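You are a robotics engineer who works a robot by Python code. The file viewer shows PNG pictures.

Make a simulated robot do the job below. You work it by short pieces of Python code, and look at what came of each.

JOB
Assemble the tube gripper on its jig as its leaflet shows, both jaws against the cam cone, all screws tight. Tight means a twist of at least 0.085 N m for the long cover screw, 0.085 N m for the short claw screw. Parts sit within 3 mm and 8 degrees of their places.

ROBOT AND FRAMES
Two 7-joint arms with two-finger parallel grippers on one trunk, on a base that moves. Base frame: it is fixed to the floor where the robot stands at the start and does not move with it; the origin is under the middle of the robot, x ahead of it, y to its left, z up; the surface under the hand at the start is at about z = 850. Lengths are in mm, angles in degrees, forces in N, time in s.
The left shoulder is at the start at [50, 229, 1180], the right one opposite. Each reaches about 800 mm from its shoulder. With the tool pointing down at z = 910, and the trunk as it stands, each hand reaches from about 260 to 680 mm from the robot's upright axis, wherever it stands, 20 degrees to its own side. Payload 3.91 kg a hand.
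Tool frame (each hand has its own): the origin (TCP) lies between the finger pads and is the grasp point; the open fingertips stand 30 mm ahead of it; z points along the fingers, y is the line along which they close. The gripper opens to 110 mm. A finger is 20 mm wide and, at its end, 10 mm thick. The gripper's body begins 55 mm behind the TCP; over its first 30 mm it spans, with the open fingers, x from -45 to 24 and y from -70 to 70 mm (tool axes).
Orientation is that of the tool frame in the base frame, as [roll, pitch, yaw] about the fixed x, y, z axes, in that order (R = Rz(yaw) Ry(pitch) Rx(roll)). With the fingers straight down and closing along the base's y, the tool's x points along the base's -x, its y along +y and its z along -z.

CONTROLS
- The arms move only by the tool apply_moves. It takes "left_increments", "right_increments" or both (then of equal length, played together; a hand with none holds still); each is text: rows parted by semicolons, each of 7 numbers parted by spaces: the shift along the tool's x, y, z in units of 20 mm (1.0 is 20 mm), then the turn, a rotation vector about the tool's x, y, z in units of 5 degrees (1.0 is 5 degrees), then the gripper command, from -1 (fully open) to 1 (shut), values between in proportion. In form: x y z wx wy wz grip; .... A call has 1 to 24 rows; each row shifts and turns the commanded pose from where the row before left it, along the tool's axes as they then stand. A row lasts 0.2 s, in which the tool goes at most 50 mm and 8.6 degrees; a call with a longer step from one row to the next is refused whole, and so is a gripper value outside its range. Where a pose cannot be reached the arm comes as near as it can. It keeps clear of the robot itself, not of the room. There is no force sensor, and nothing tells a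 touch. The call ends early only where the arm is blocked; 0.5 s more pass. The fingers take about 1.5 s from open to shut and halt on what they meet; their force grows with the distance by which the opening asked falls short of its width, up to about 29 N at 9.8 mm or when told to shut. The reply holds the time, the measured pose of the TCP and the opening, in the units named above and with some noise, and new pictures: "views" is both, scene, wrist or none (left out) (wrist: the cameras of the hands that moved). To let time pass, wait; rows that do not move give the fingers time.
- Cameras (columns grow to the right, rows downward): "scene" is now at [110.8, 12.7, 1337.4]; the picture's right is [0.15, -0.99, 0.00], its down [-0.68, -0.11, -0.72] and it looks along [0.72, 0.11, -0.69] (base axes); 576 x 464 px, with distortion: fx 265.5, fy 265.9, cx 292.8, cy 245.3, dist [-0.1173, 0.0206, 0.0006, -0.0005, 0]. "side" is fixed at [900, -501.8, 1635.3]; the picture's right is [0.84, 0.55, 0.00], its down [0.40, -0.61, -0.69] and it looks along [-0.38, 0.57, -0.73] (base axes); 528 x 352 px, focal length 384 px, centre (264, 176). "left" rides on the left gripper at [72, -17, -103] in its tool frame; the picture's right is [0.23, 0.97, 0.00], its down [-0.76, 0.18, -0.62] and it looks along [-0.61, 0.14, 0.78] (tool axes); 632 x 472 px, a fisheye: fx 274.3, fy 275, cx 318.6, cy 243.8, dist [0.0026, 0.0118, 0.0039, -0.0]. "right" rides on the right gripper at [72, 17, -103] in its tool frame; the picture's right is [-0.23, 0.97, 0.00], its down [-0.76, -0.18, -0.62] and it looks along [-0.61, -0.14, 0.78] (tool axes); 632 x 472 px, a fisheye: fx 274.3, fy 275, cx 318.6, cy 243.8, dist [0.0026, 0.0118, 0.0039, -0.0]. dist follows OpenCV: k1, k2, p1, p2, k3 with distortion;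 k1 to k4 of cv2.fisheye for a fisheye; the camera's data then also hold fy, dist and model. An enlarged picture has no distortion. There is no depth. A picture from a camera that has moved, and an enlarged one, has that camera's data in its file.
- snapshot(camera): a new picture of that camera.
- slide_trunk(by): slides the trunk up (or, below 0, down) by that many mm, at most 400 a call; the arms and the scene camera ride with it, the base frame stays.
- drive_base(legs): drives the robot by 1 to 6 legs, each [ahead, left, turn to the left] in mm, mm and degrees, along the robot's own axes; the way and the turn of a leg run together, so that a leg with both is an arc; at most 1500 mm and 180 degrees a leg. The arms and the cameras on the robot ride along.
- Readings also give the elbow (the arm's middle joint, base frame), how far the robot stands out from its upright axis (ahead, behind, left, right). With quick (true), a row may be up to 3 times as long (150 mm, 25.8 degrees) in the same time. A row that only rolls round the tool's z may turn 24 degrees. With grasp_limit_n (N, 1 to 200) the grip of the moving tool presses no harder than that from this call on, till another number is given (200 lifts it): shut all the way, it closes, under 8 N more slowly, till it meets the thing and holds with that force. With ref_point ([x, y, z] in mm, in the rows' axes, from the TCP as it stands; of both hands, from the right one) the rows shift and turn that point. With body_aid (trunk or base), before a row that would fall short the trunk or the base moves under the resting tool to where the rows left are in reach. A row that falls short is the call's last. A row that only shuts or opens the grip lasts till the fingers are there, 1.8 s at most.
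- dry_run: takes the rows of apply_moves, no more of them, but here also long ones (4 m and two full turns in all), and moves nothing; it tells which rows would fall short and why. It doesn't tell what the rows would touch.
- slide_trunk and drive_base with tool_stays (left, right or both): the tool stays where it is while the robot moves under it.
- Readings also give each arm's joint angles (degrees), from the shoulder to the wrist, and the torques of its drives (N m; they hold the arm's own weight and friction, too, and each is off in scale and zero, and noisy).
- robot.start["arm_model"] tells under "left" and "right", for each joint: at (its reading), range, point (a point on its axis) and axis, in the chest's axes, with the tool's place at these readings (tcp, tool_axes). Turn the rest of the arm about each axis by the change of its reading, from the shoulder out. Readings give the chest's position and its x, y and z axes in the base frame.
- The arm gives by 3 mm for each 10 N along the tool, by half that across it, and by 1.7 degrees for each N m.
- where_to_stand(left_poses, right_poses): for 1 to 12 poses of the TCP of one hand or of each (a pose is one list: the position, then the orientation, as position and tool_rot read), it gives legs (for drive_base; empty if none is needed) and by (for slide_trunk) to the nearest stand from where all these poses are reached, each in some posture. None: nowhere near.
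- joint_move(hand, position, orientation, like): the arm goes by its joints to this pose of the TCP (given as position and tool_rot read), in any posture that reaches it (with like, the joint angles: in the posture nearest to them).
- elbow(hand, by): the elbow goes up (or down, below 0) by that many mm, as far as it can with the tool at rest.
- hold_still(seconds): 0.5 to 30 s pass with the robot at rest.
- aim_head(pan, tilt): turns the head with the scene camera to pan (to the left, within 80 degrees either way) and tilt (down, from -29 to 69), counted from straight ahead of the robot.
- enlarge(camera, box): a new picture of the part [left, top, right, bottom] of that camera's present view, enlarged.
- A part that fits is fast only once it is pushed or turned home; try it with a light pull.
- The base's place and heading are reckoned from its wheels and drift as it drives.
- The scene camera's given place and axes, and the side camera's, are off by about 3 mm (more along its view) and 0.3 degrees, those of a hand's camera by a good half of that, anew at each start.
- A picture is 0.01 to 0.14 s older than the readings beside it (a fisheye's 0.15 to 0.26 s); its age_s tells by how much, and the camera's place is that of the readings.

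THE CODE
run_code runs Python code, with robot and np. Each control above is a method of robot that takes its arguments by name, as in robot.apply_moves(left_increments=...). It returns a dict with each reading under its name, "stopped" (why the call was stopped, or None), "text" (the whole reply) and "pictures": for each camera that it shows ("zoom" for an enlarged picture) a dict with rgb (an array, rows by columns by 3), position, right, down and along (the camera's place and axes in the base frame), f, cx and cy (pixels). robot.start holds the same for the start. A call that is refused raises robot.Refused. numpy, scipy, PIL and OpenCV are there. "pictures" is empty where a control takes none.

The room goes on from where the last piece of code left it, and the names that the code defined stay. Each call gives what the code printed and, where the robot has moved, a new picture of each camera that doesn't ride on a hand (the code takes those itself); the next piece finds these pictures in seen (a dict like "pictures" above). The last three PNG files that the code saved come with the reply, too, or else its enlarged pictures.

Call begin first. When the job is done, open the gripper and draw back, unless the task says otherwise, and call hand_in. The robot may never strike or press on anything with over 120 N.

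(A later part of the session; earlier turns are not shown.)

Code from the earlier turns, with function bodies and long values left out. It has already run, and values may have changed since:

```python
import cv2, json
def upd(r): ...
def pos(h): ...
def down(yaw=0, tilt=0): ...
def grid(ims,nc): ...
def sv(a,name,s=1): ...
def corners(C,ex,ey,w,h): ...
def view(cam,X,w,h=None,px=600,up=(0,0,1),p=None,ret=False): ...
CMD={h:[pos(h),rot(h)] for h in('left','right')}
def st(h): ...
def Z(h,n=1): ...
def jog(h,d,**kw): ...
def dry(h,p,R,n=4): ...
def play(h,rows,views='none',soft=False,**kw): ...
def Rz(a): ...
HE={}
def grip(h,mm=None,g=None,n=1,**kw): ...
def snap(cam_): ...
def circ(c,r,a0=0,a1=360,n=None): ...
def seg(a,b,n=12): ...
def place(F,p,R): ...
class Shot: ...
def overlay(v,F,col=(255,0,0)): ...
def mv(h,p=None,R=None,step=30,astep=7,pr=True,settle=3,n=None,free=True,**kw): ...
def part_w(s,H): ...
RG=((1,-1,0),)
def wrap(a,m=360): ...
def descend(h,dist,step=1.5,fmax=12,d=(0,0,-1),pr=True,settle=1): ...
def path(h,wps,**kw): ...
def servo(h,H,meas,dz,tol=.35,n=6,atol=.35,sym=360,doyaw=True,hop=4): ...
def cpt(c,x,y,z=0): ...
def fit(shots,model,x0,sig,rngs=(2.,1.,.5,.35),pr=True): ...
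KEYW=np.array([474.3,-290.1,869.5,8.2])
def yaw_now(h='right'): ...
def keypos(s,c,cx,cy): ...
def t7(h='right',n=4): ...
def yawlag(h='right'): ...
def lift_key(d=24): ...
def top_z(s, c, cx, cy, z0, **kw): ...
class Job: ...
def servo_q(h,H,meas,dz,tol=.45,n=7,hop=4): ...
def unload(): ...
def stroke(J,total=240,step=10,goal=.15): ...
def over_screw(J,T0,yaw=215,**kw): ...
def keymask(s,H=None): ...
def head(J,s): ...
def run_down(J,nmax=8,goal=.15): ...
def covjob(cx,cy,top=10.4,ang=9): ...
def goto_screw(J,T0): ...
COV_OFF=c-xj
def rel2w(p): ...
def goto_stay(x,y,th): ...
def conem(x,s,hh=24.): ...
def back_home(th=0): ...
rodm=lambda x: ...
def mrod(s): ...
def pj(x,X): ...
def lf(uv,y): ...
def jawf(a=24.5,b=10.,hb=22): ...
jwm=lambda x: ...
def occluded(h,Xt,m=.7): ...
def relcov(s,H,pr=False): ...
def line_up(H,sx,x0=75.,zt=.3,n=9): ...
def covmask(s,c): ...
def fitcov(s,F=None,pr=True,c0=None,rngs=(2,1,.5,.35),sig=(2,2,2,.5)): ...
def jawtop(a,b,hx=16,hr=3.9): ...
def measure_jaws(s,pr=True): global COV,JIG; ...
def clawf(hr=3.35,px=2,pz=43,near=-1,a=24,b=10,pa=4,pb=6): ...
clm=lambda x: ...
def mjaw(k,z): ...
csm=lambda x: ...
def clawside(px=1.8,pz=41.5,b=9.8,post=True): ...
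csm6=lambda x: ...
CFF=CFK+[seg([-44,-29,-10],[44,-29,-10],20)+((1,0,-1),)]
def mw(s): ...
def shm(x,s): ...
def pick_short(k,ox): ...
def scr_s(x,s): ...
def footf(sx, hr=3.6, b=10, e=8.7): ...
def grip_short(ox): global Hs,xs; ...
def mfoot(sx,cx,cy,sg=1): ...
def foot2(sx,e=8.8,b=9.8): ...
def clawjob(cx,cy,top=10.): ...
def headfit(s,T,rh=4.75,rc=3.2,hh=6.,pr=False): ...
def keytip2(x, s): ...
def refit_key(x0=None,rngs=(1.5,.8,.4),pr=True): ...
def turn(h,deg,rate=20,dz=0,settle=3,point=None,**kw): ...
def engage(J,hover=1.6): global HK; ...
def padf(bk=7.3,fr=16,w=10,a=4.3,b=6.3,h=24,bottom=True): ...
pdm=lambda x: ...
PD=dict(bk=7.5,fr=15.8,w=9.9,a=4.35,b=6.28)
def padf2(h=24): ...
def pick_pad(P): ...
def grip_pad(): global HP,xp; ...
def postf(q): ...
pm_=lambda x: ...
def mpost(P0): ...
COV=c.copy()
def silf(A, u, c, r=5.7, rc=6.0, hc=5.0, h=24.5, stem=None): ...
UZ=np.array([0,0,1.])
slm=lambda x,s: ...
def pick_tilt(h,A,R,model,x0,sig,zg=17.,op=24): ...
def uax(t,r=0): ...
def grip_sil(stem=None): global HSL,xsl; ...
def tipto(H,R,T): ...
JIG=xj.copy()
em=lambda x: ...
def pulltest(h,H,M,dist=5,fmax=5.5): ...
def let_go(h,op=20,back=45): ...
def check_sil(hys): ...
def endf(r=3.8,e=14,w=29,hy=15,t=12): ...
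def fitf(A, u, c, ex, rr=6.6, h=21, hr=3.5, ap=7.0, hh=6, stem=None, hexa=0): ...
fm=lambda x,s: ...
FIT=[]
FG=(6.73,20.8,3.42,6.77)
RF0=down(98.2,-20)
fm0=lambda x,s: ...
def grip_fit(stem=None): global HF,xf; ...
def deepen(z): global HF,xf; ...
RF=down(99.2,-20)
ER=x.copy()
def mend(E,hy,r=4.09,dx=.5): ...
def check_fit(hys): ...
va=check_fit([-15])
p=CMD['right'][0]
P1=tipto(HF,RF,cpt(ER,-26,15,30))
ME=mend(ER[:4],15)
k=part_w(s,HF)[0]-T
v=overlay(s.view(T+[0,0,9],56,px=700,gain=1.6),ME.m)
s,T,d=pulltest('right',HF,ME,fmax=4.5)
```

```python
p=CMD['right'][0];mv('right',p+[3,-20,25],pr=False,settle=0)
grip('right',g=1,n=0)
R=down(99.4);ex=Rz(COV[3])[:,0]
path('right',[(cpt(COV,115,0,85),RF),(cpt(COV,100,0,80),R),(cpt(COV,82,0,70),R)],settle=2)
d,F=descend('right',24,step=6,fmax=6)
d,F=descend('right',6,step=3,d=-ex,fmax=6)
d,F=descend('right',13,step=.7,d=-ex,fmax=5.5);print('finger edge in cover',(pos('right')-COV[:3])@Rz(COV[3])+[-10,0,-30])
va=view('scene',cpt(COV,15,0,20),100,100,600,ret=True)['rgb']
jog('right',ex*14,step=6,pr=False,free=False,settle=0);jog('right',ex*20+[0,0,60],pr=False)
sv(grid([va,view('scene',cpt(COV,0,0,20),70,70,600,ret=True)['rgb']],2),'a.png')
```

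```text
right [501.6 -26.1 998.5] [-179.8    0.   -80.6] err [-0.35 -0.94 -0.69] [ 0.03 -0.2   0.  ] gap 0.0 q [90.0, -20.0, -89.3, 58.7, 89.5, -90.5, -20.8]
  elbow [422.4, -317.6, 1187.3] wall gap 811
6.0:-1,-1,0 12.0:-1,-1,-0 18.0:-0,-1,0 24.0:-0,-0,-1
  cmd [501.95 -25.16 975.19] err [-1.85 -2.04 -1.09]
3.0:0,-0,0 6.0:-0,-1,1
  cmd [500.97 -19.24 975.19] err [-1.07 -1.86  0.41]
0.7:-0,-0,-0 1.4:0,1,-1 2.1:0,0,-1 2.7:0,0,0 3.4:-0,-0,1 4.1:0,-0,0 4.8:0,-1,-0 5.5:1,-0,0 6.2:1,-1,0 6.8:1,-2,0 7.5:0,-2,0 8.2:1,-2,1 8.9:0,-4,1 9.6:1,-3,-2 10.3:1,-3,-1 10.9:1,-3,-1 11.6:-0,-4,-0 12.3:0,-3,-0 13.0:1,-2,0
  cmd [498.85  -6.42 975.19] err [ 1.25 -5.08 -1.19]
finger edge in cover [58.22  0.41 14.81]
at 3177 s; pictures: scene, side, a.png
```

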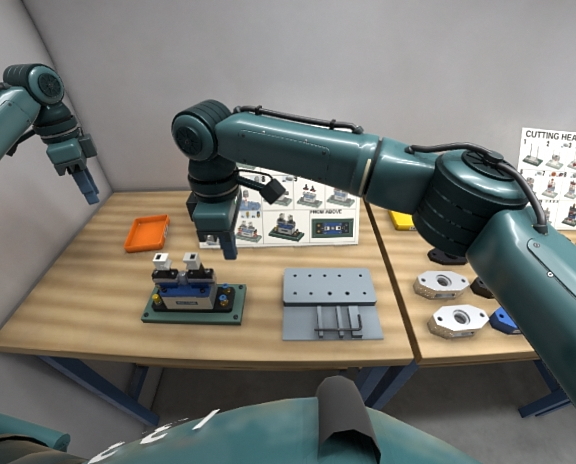

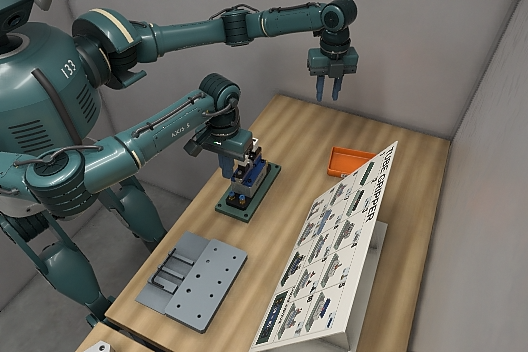

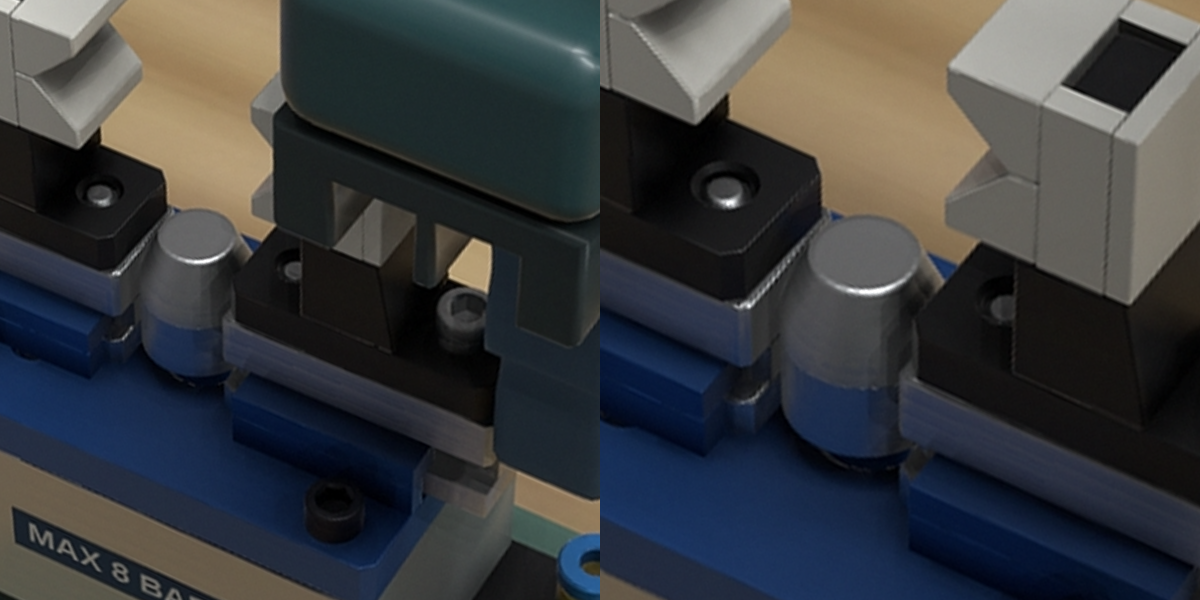

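```python
path('right',[([520,-150,1090],down(70)),([450,-500,1150],down(0))],settle=0);grip('right',g=-1,n=0)
grip('left',g=-1,n=0)
R=down(9.4,-15)
Pc=cpt(COV,0,-25,215)
path('left',[([540,150,1100],down(0)),(Pc-R@HE['left'][0],R)],settle=4)
s=Shot('left');c=fitcov(s,CFF,rngs=(1.8,1,.6,.35));print((s.p['position']-c[:3])@Rz(c[3]))
sv(s.view(cpt(c,0,0,15),50,px=800,gain=1.5),'a.png');sv(s.view(cpt(c,0,0,15),190,px=800,gain=1.3),'b.png')
```

```text
right [ 449.5 -505.1 1148.5] [180.   -0.1 179.4] err [-0.5 -5.1 -1.5] [ 0.   0.1 -0.6] gap 0.0 q [107.3, 66.8, -79.3, 116.2, 108.9, -110.4, 54.0]
  elbow [265.8, -719.3, 1229.4] wall gap 1188
left [ 557.6   85.7 1061.4] [-179.8   14.9 -170.5] err [ 0.53 -0.04 -0.67] [-0.19  0.06  0.04] gap 109.9 q [82.6, 61.6, -68.4, 110.2, 79.5, -97.0, 55.3]
  elbow [304.0, 281.3, 1164.8] wall gap 202
fit [488.17  55.54 930.03 -80.16] good 37/57 0:11/0.04 15:8/0.04 16:2/0.06 17:3/0.10 21:5/0.21 24:16/0.05
[ -0.26 -24.54 214.21]
at 3189 s; pictures: scene, side, a.png, b.png
```

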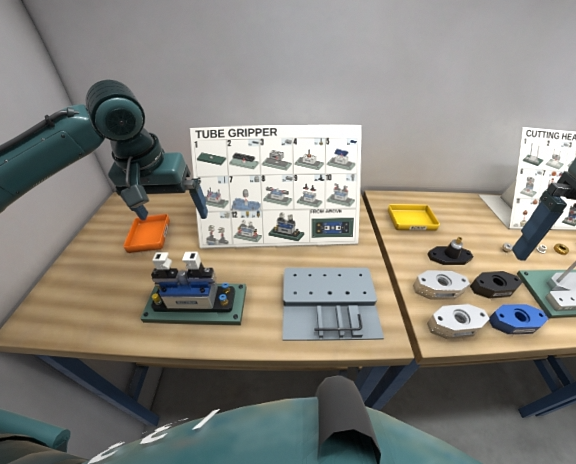

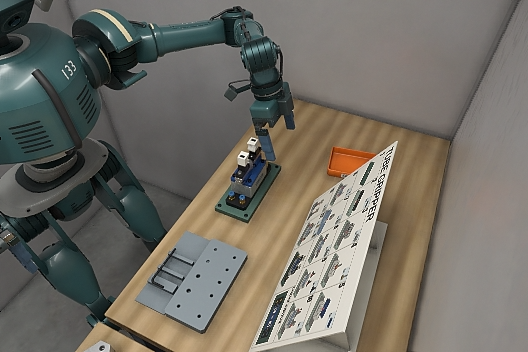

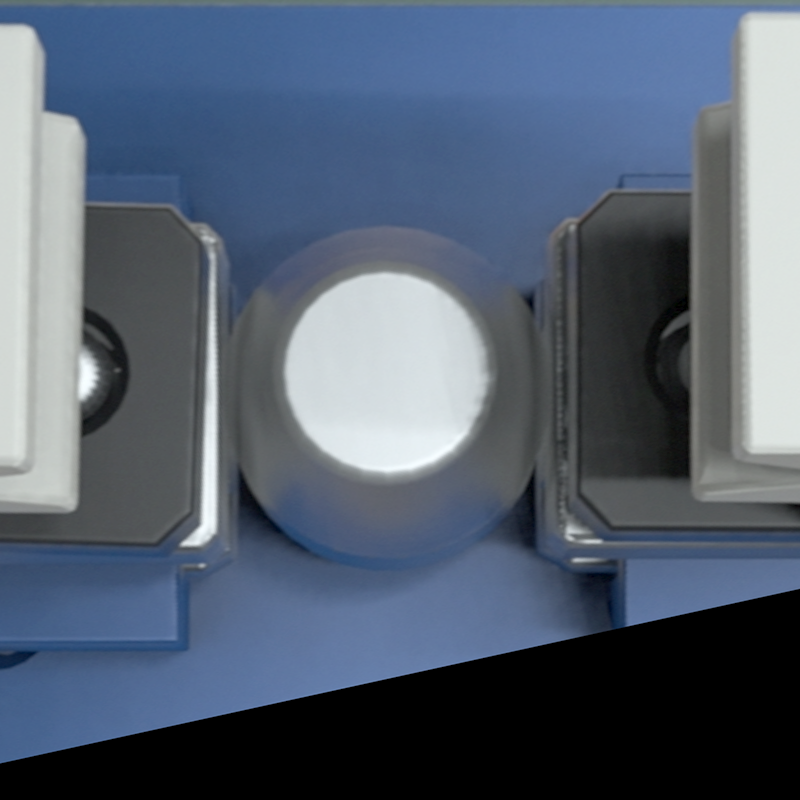

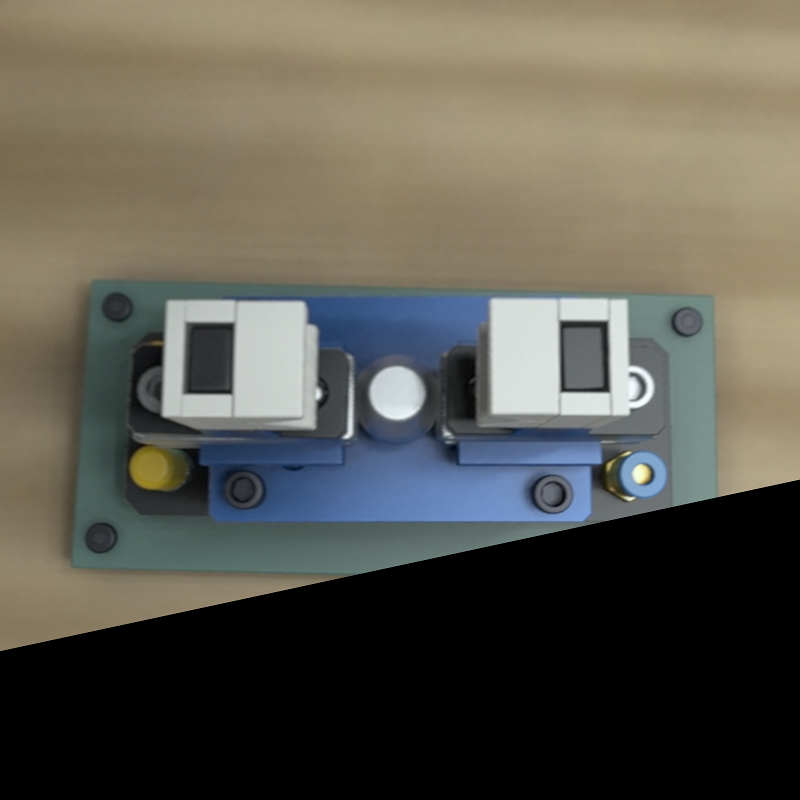

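```python
R=down(9.4,-5);Pc=cpt(COV,0,-75,250)
path('left',[(Pc-R@HE['left'][0],R)],settle=4)
s=Shot('left')
jall=lambda x:place([seg([-48,100,-.4],[-48,-100,-.4],40)+RG,seg([48,-100,-.4],[48,-70,-.4],10)+RG,seg([48,70,-.4],[48,100,-.4],10)+RG,seg([45,105,-.4],[-45,105,-.4],20)+RG,seg([-45,-105,-.4],[45,-105,-.4],20)+RG],x[:3],x[3])
s.mask=covmask(s,COV);xj=fit(s,jall,JIG,[3,3,2,1],rngs=(3,1.5,.7,.35));s.mask=None
c=fitcov(s,CFF,c0=xj+COV_OFF,rngs=(1.8,1,.6,.35));JF=np.r_[xj[:3],xj[3]-90]
def injig(nm,x): print(nm,((x[:3]-JF[:3])@Rz(JF[3])).round(2),'yaw',round(wrap(x[3]-JF[3],180),2) if len(x)>3 else '')
injig('cover',c);F=jall(xj)
plm2=lambda x:place([seg([-78,-29,-.15],[-52,-29,-.15],12),seg([52,-29,-.15],[78,-29,-.15],12),seg([-84,-23,-.15],[-84,5,-.15],12),seg([84,-23,-.15],[84,5,-.15],12)],x[:3],x[3])
x=fit(s,plm2,np.r_[xj[:2],xj[2]+14,JF[3]],[2,2,0,1],rngs=(2,1,.6,.35));injig('plate',x);F+=plm2(x)
for sx in(-1,1):
    m=lambda x:place(padf(**PD),x[:3],x[3]);x=fit(s,m,[*cpt(c,sx*33-1,0,73.5),c[3]+(sx>0)*180],[2,2,1.5,1],rngs=(2,1,.6,.35));injig('pad',x);F+=m(x)
m=lambda x:[circ(x[:3],5.9,n=30)];x=fit(s,m,cpt(c,-1,0,28),[2,2,0],rngs=(2,1,.6,.35));injig('cone top',x);F+=m(x)
sv(overlay(s.view(cpt(c,0,0,0),210,px=1000,gain=1.3),F),'a.png')
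```

```text
left [ 490.3   76.3 1079.2] [-179.9    4.9 -170.5] err [-1.68  1.16 -2.04] [-0.1   0.07  0.08] gap 109.9 q [84.2, 64.4, -65.2, 116.9, 92.3, -106.1, 61.4]
  elbow [291.5, 287.9, 1171.5] wall gap 194
fit [487.23  56.59 865.1    8.44] good 89/100 0:40/0.00 1:4/0.00 2:5/0.00 3:20/0.01 4:20/0.00
fit [487.48  56.09 928.71 -80.1 ] good 108/134 
cover [ 0.54  0.17 63.61] yaw 1.46
fit [487.12  57.11 879.1  -80.77] good 35/48 0:12/0.02 1:12/0.00 2:12/0.02 3:3/0.41
plate [-0.53 -0.04 14.  ] yaw 0.79
fit [ 481.41   87.83 1002.68  -80.77] good 63/76 0:12/0.03 1:12/0.04 2:12/0.03 3:12/0.04 4:8/0.03 5:8/0.21 6:6/0.05 7:6/0.07
pad [-31.75  -1.18 137.58] yaw 0.79
fit [ 493.19   25.39 1001.46   99.67] good 72/76 0:12/0.01 1:12/0.03 2:12/0.05 3:12/0.08 4:8/0.06 5:8/0.01 6:6/0.02 7:6/0.06
pad [ 31.74   1.31 136.36] yaw 1.23
fit [487.3   56.88 956.71] good 24/30 0:30/0.05
cone top [-0.28  0.11 91.61] yaw
at 3190 s; pictures: scene, side, a.png
```

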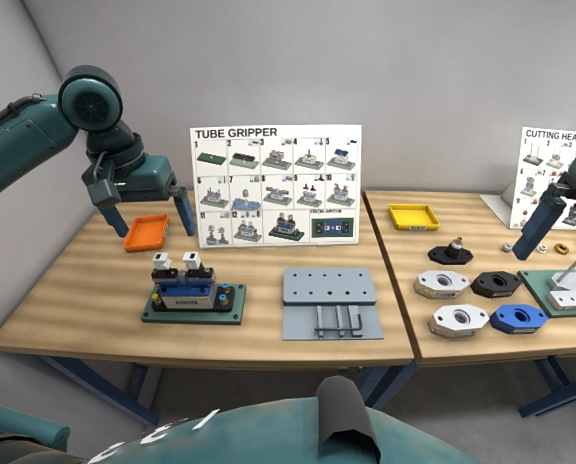

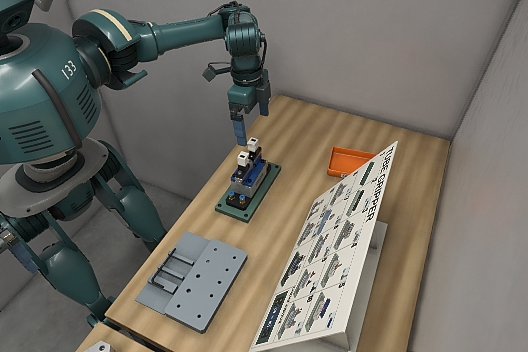

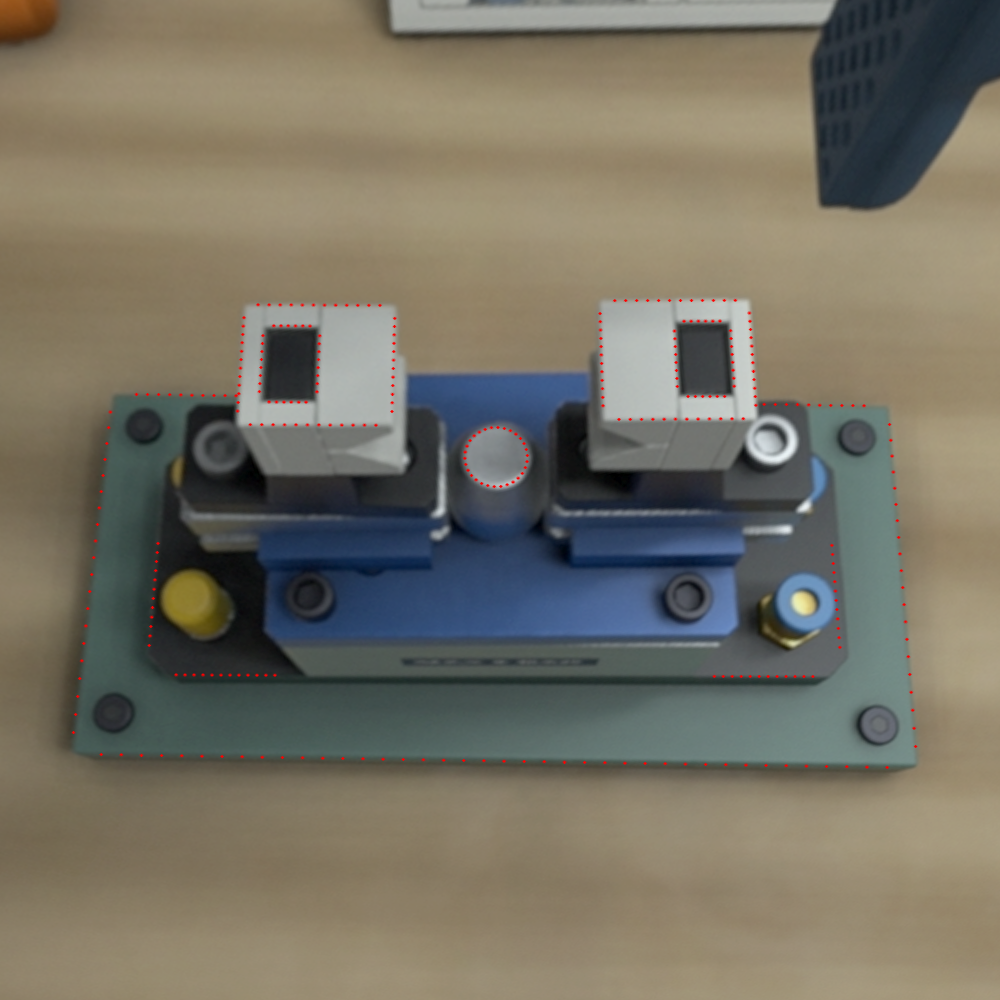

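```python
try: print('leaflet cone top',lf((557,295),0),'bottom',lf((545,400),-10))
except Exception as e: print(e)
s1=s;s1.get(corners(cpt(c,0,0,28),[1,0,0],[0,1,0],12,12),minw=40)
R=down(9.4,-35);Pc=cpt(COV,0,-175,125)
P=Pc-R@HE['left'][0];print(P,P+R@[0,0,30])
r=dry('left',P,R,n=6)
```

```text
leaflet cone top [-0. 93.] bottom [-0.7 69.1]
[ 430.91   64.87 1010.41] [447.88  67.68 985.84]
left hand would fall short: row 5, 6 (row 5: joint 4 at its end (1 is at the shoulder); short by 10.0 mm and 3.0 degrees; the last pose is in reach with the trunk moved by -150.0 mm; with body_aid the robot looks for a place from which the rows are in reach)
at 3190 s; pictures: scene, side, 8592_zoom.png
```

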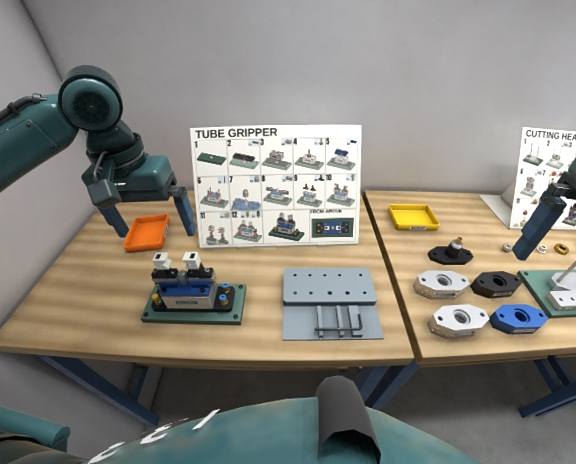

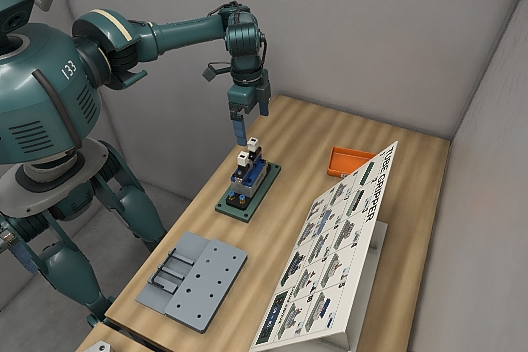

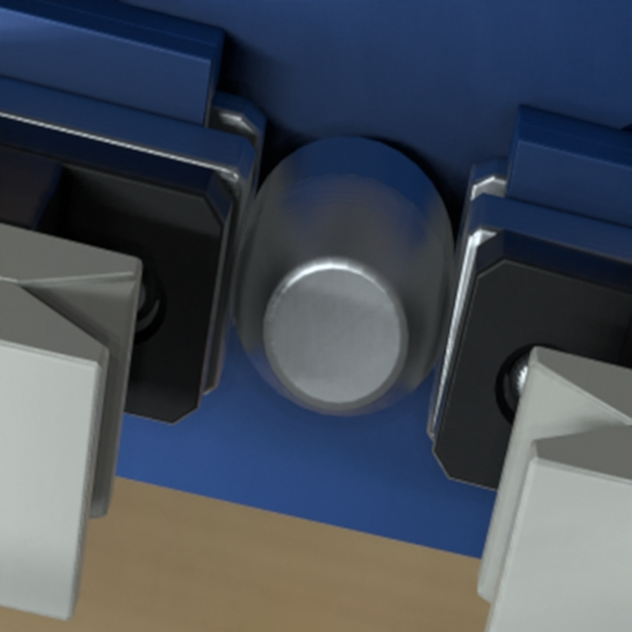

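```python
path('left',[([500,110,1130],down(0)),([450,270,1150],down(-20))],settle=2)
upd(robot.hold_still(seconds=3));st('right')
a=view('scene',cpt(COV,0,0,5),215,215,750,ret=True)['rgb'];b=view('side',cpt(COV,0,0,5),215,215,750,ret=True)['rgb']
sv(grid([a,b],2),'a.png')
p0=robot.start['pictures']['side']['rgb'];p1=snap('side')['rgb'];sv(np.concatenate([p0,p1],1),'b.png',1.5)
sv(view('scene',cpt(KEYW,40,70,0),260,260,600,ret=True),'c.png')
```

```text
left [ 452.2  270.3 1150. ] [-180.    -0.1  160.2] err [ 2.2  0.3 -0. ] [0.03 0.09 0.2 ] gap 109.9 q [118.5, 83.8, -92.2, 97.6, 97.0, -115.4, -4.3]
  elbow [186.2, 321.0, 1209.3] wall gap 147
right [ 450.3 -506.5 1150. ] [180.   -0.1 179.4] err [ 0.3 -6.5  0. ] [ 0.   0.1 -0.6] gap 109.8 q [107.1, 66.9, -79.5, 116.5, 108.7, -110.2, 54.0]
at 3196 s; pictures: scene, side, a.png, b.png, c.png
```

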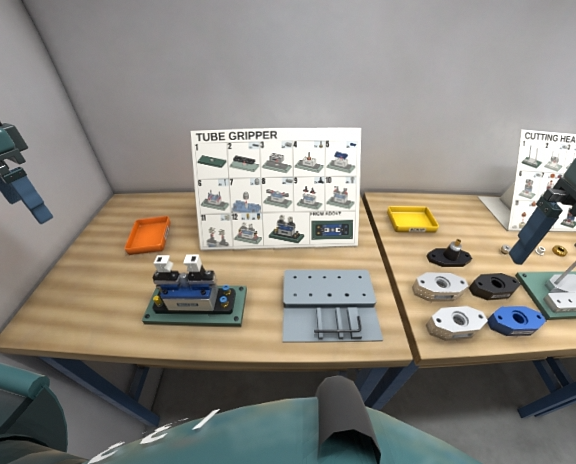

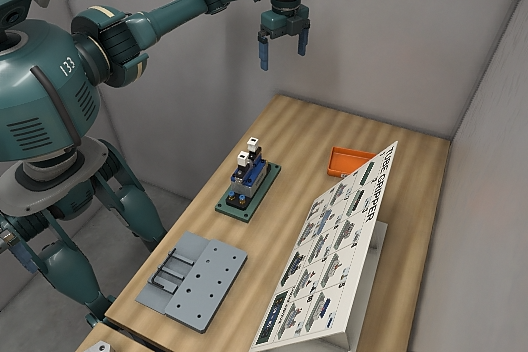

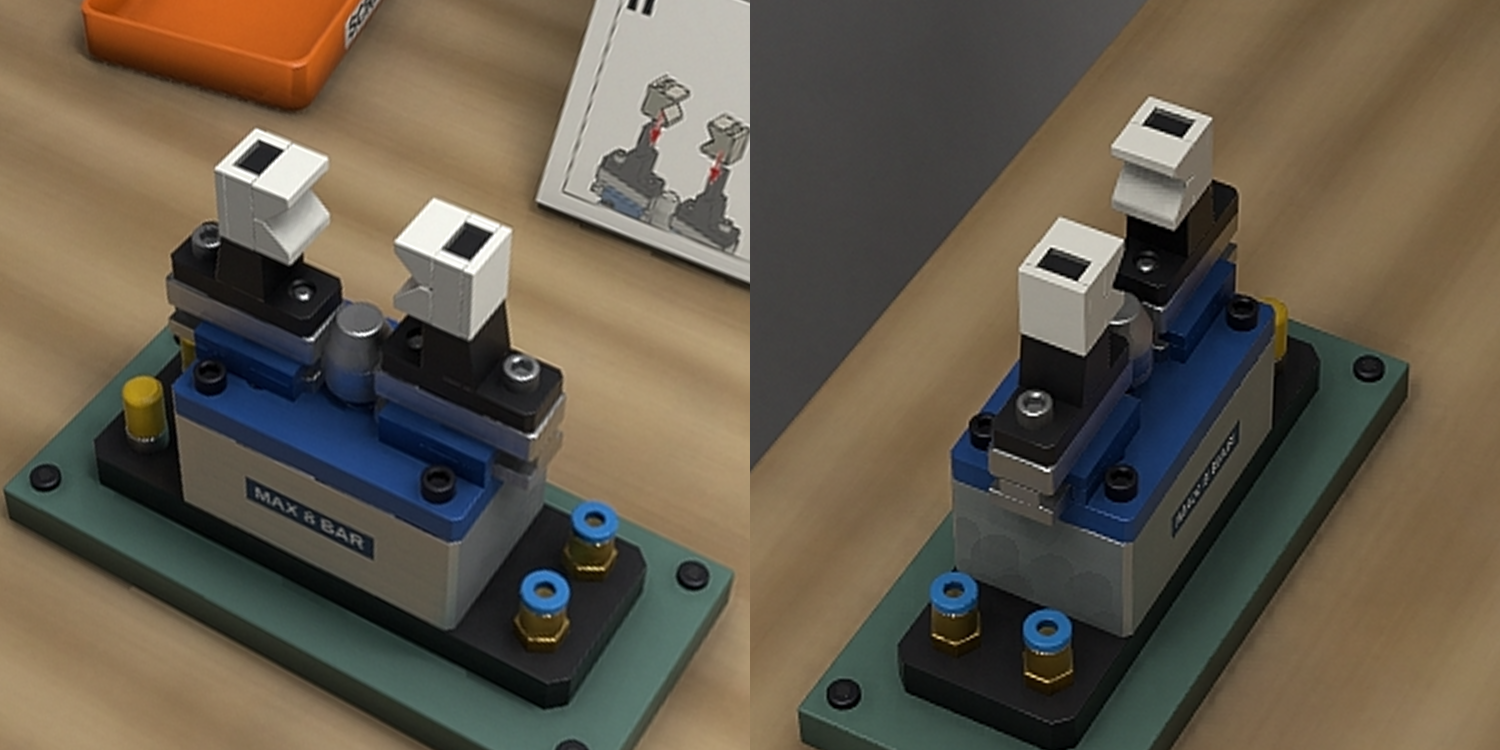

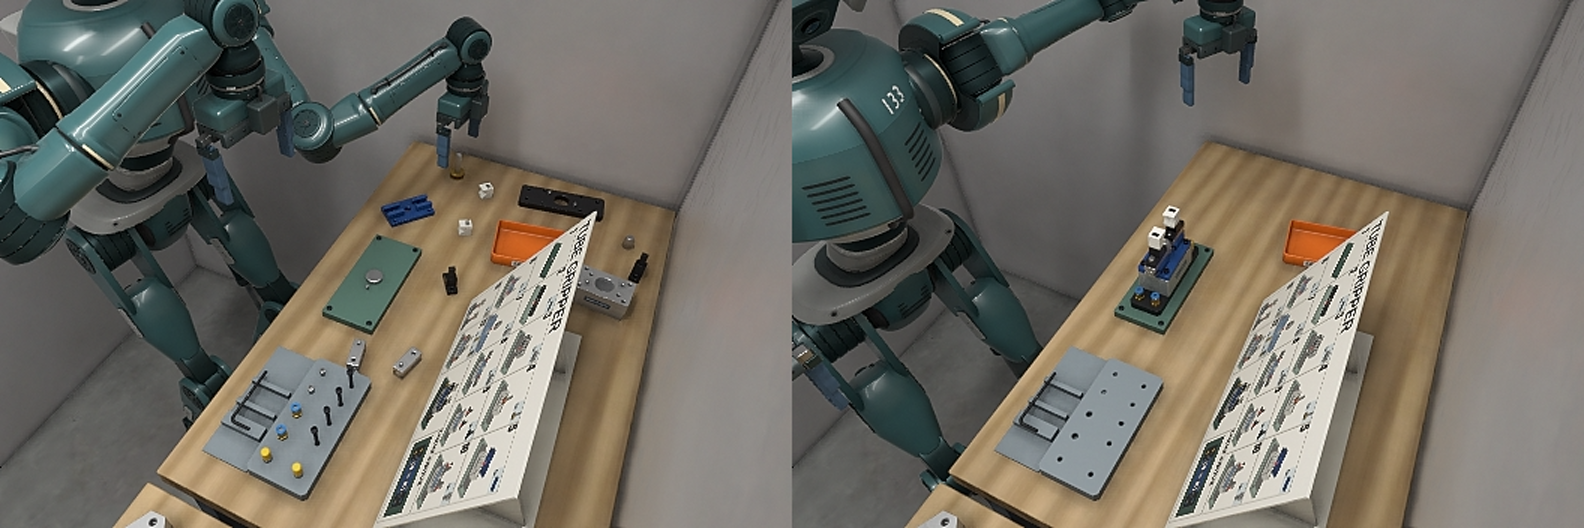

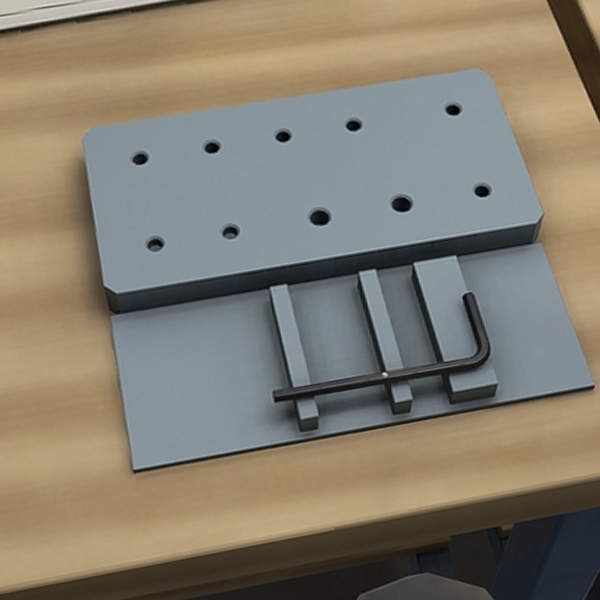

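Request:
hand_in()

```text
Handed in.
```

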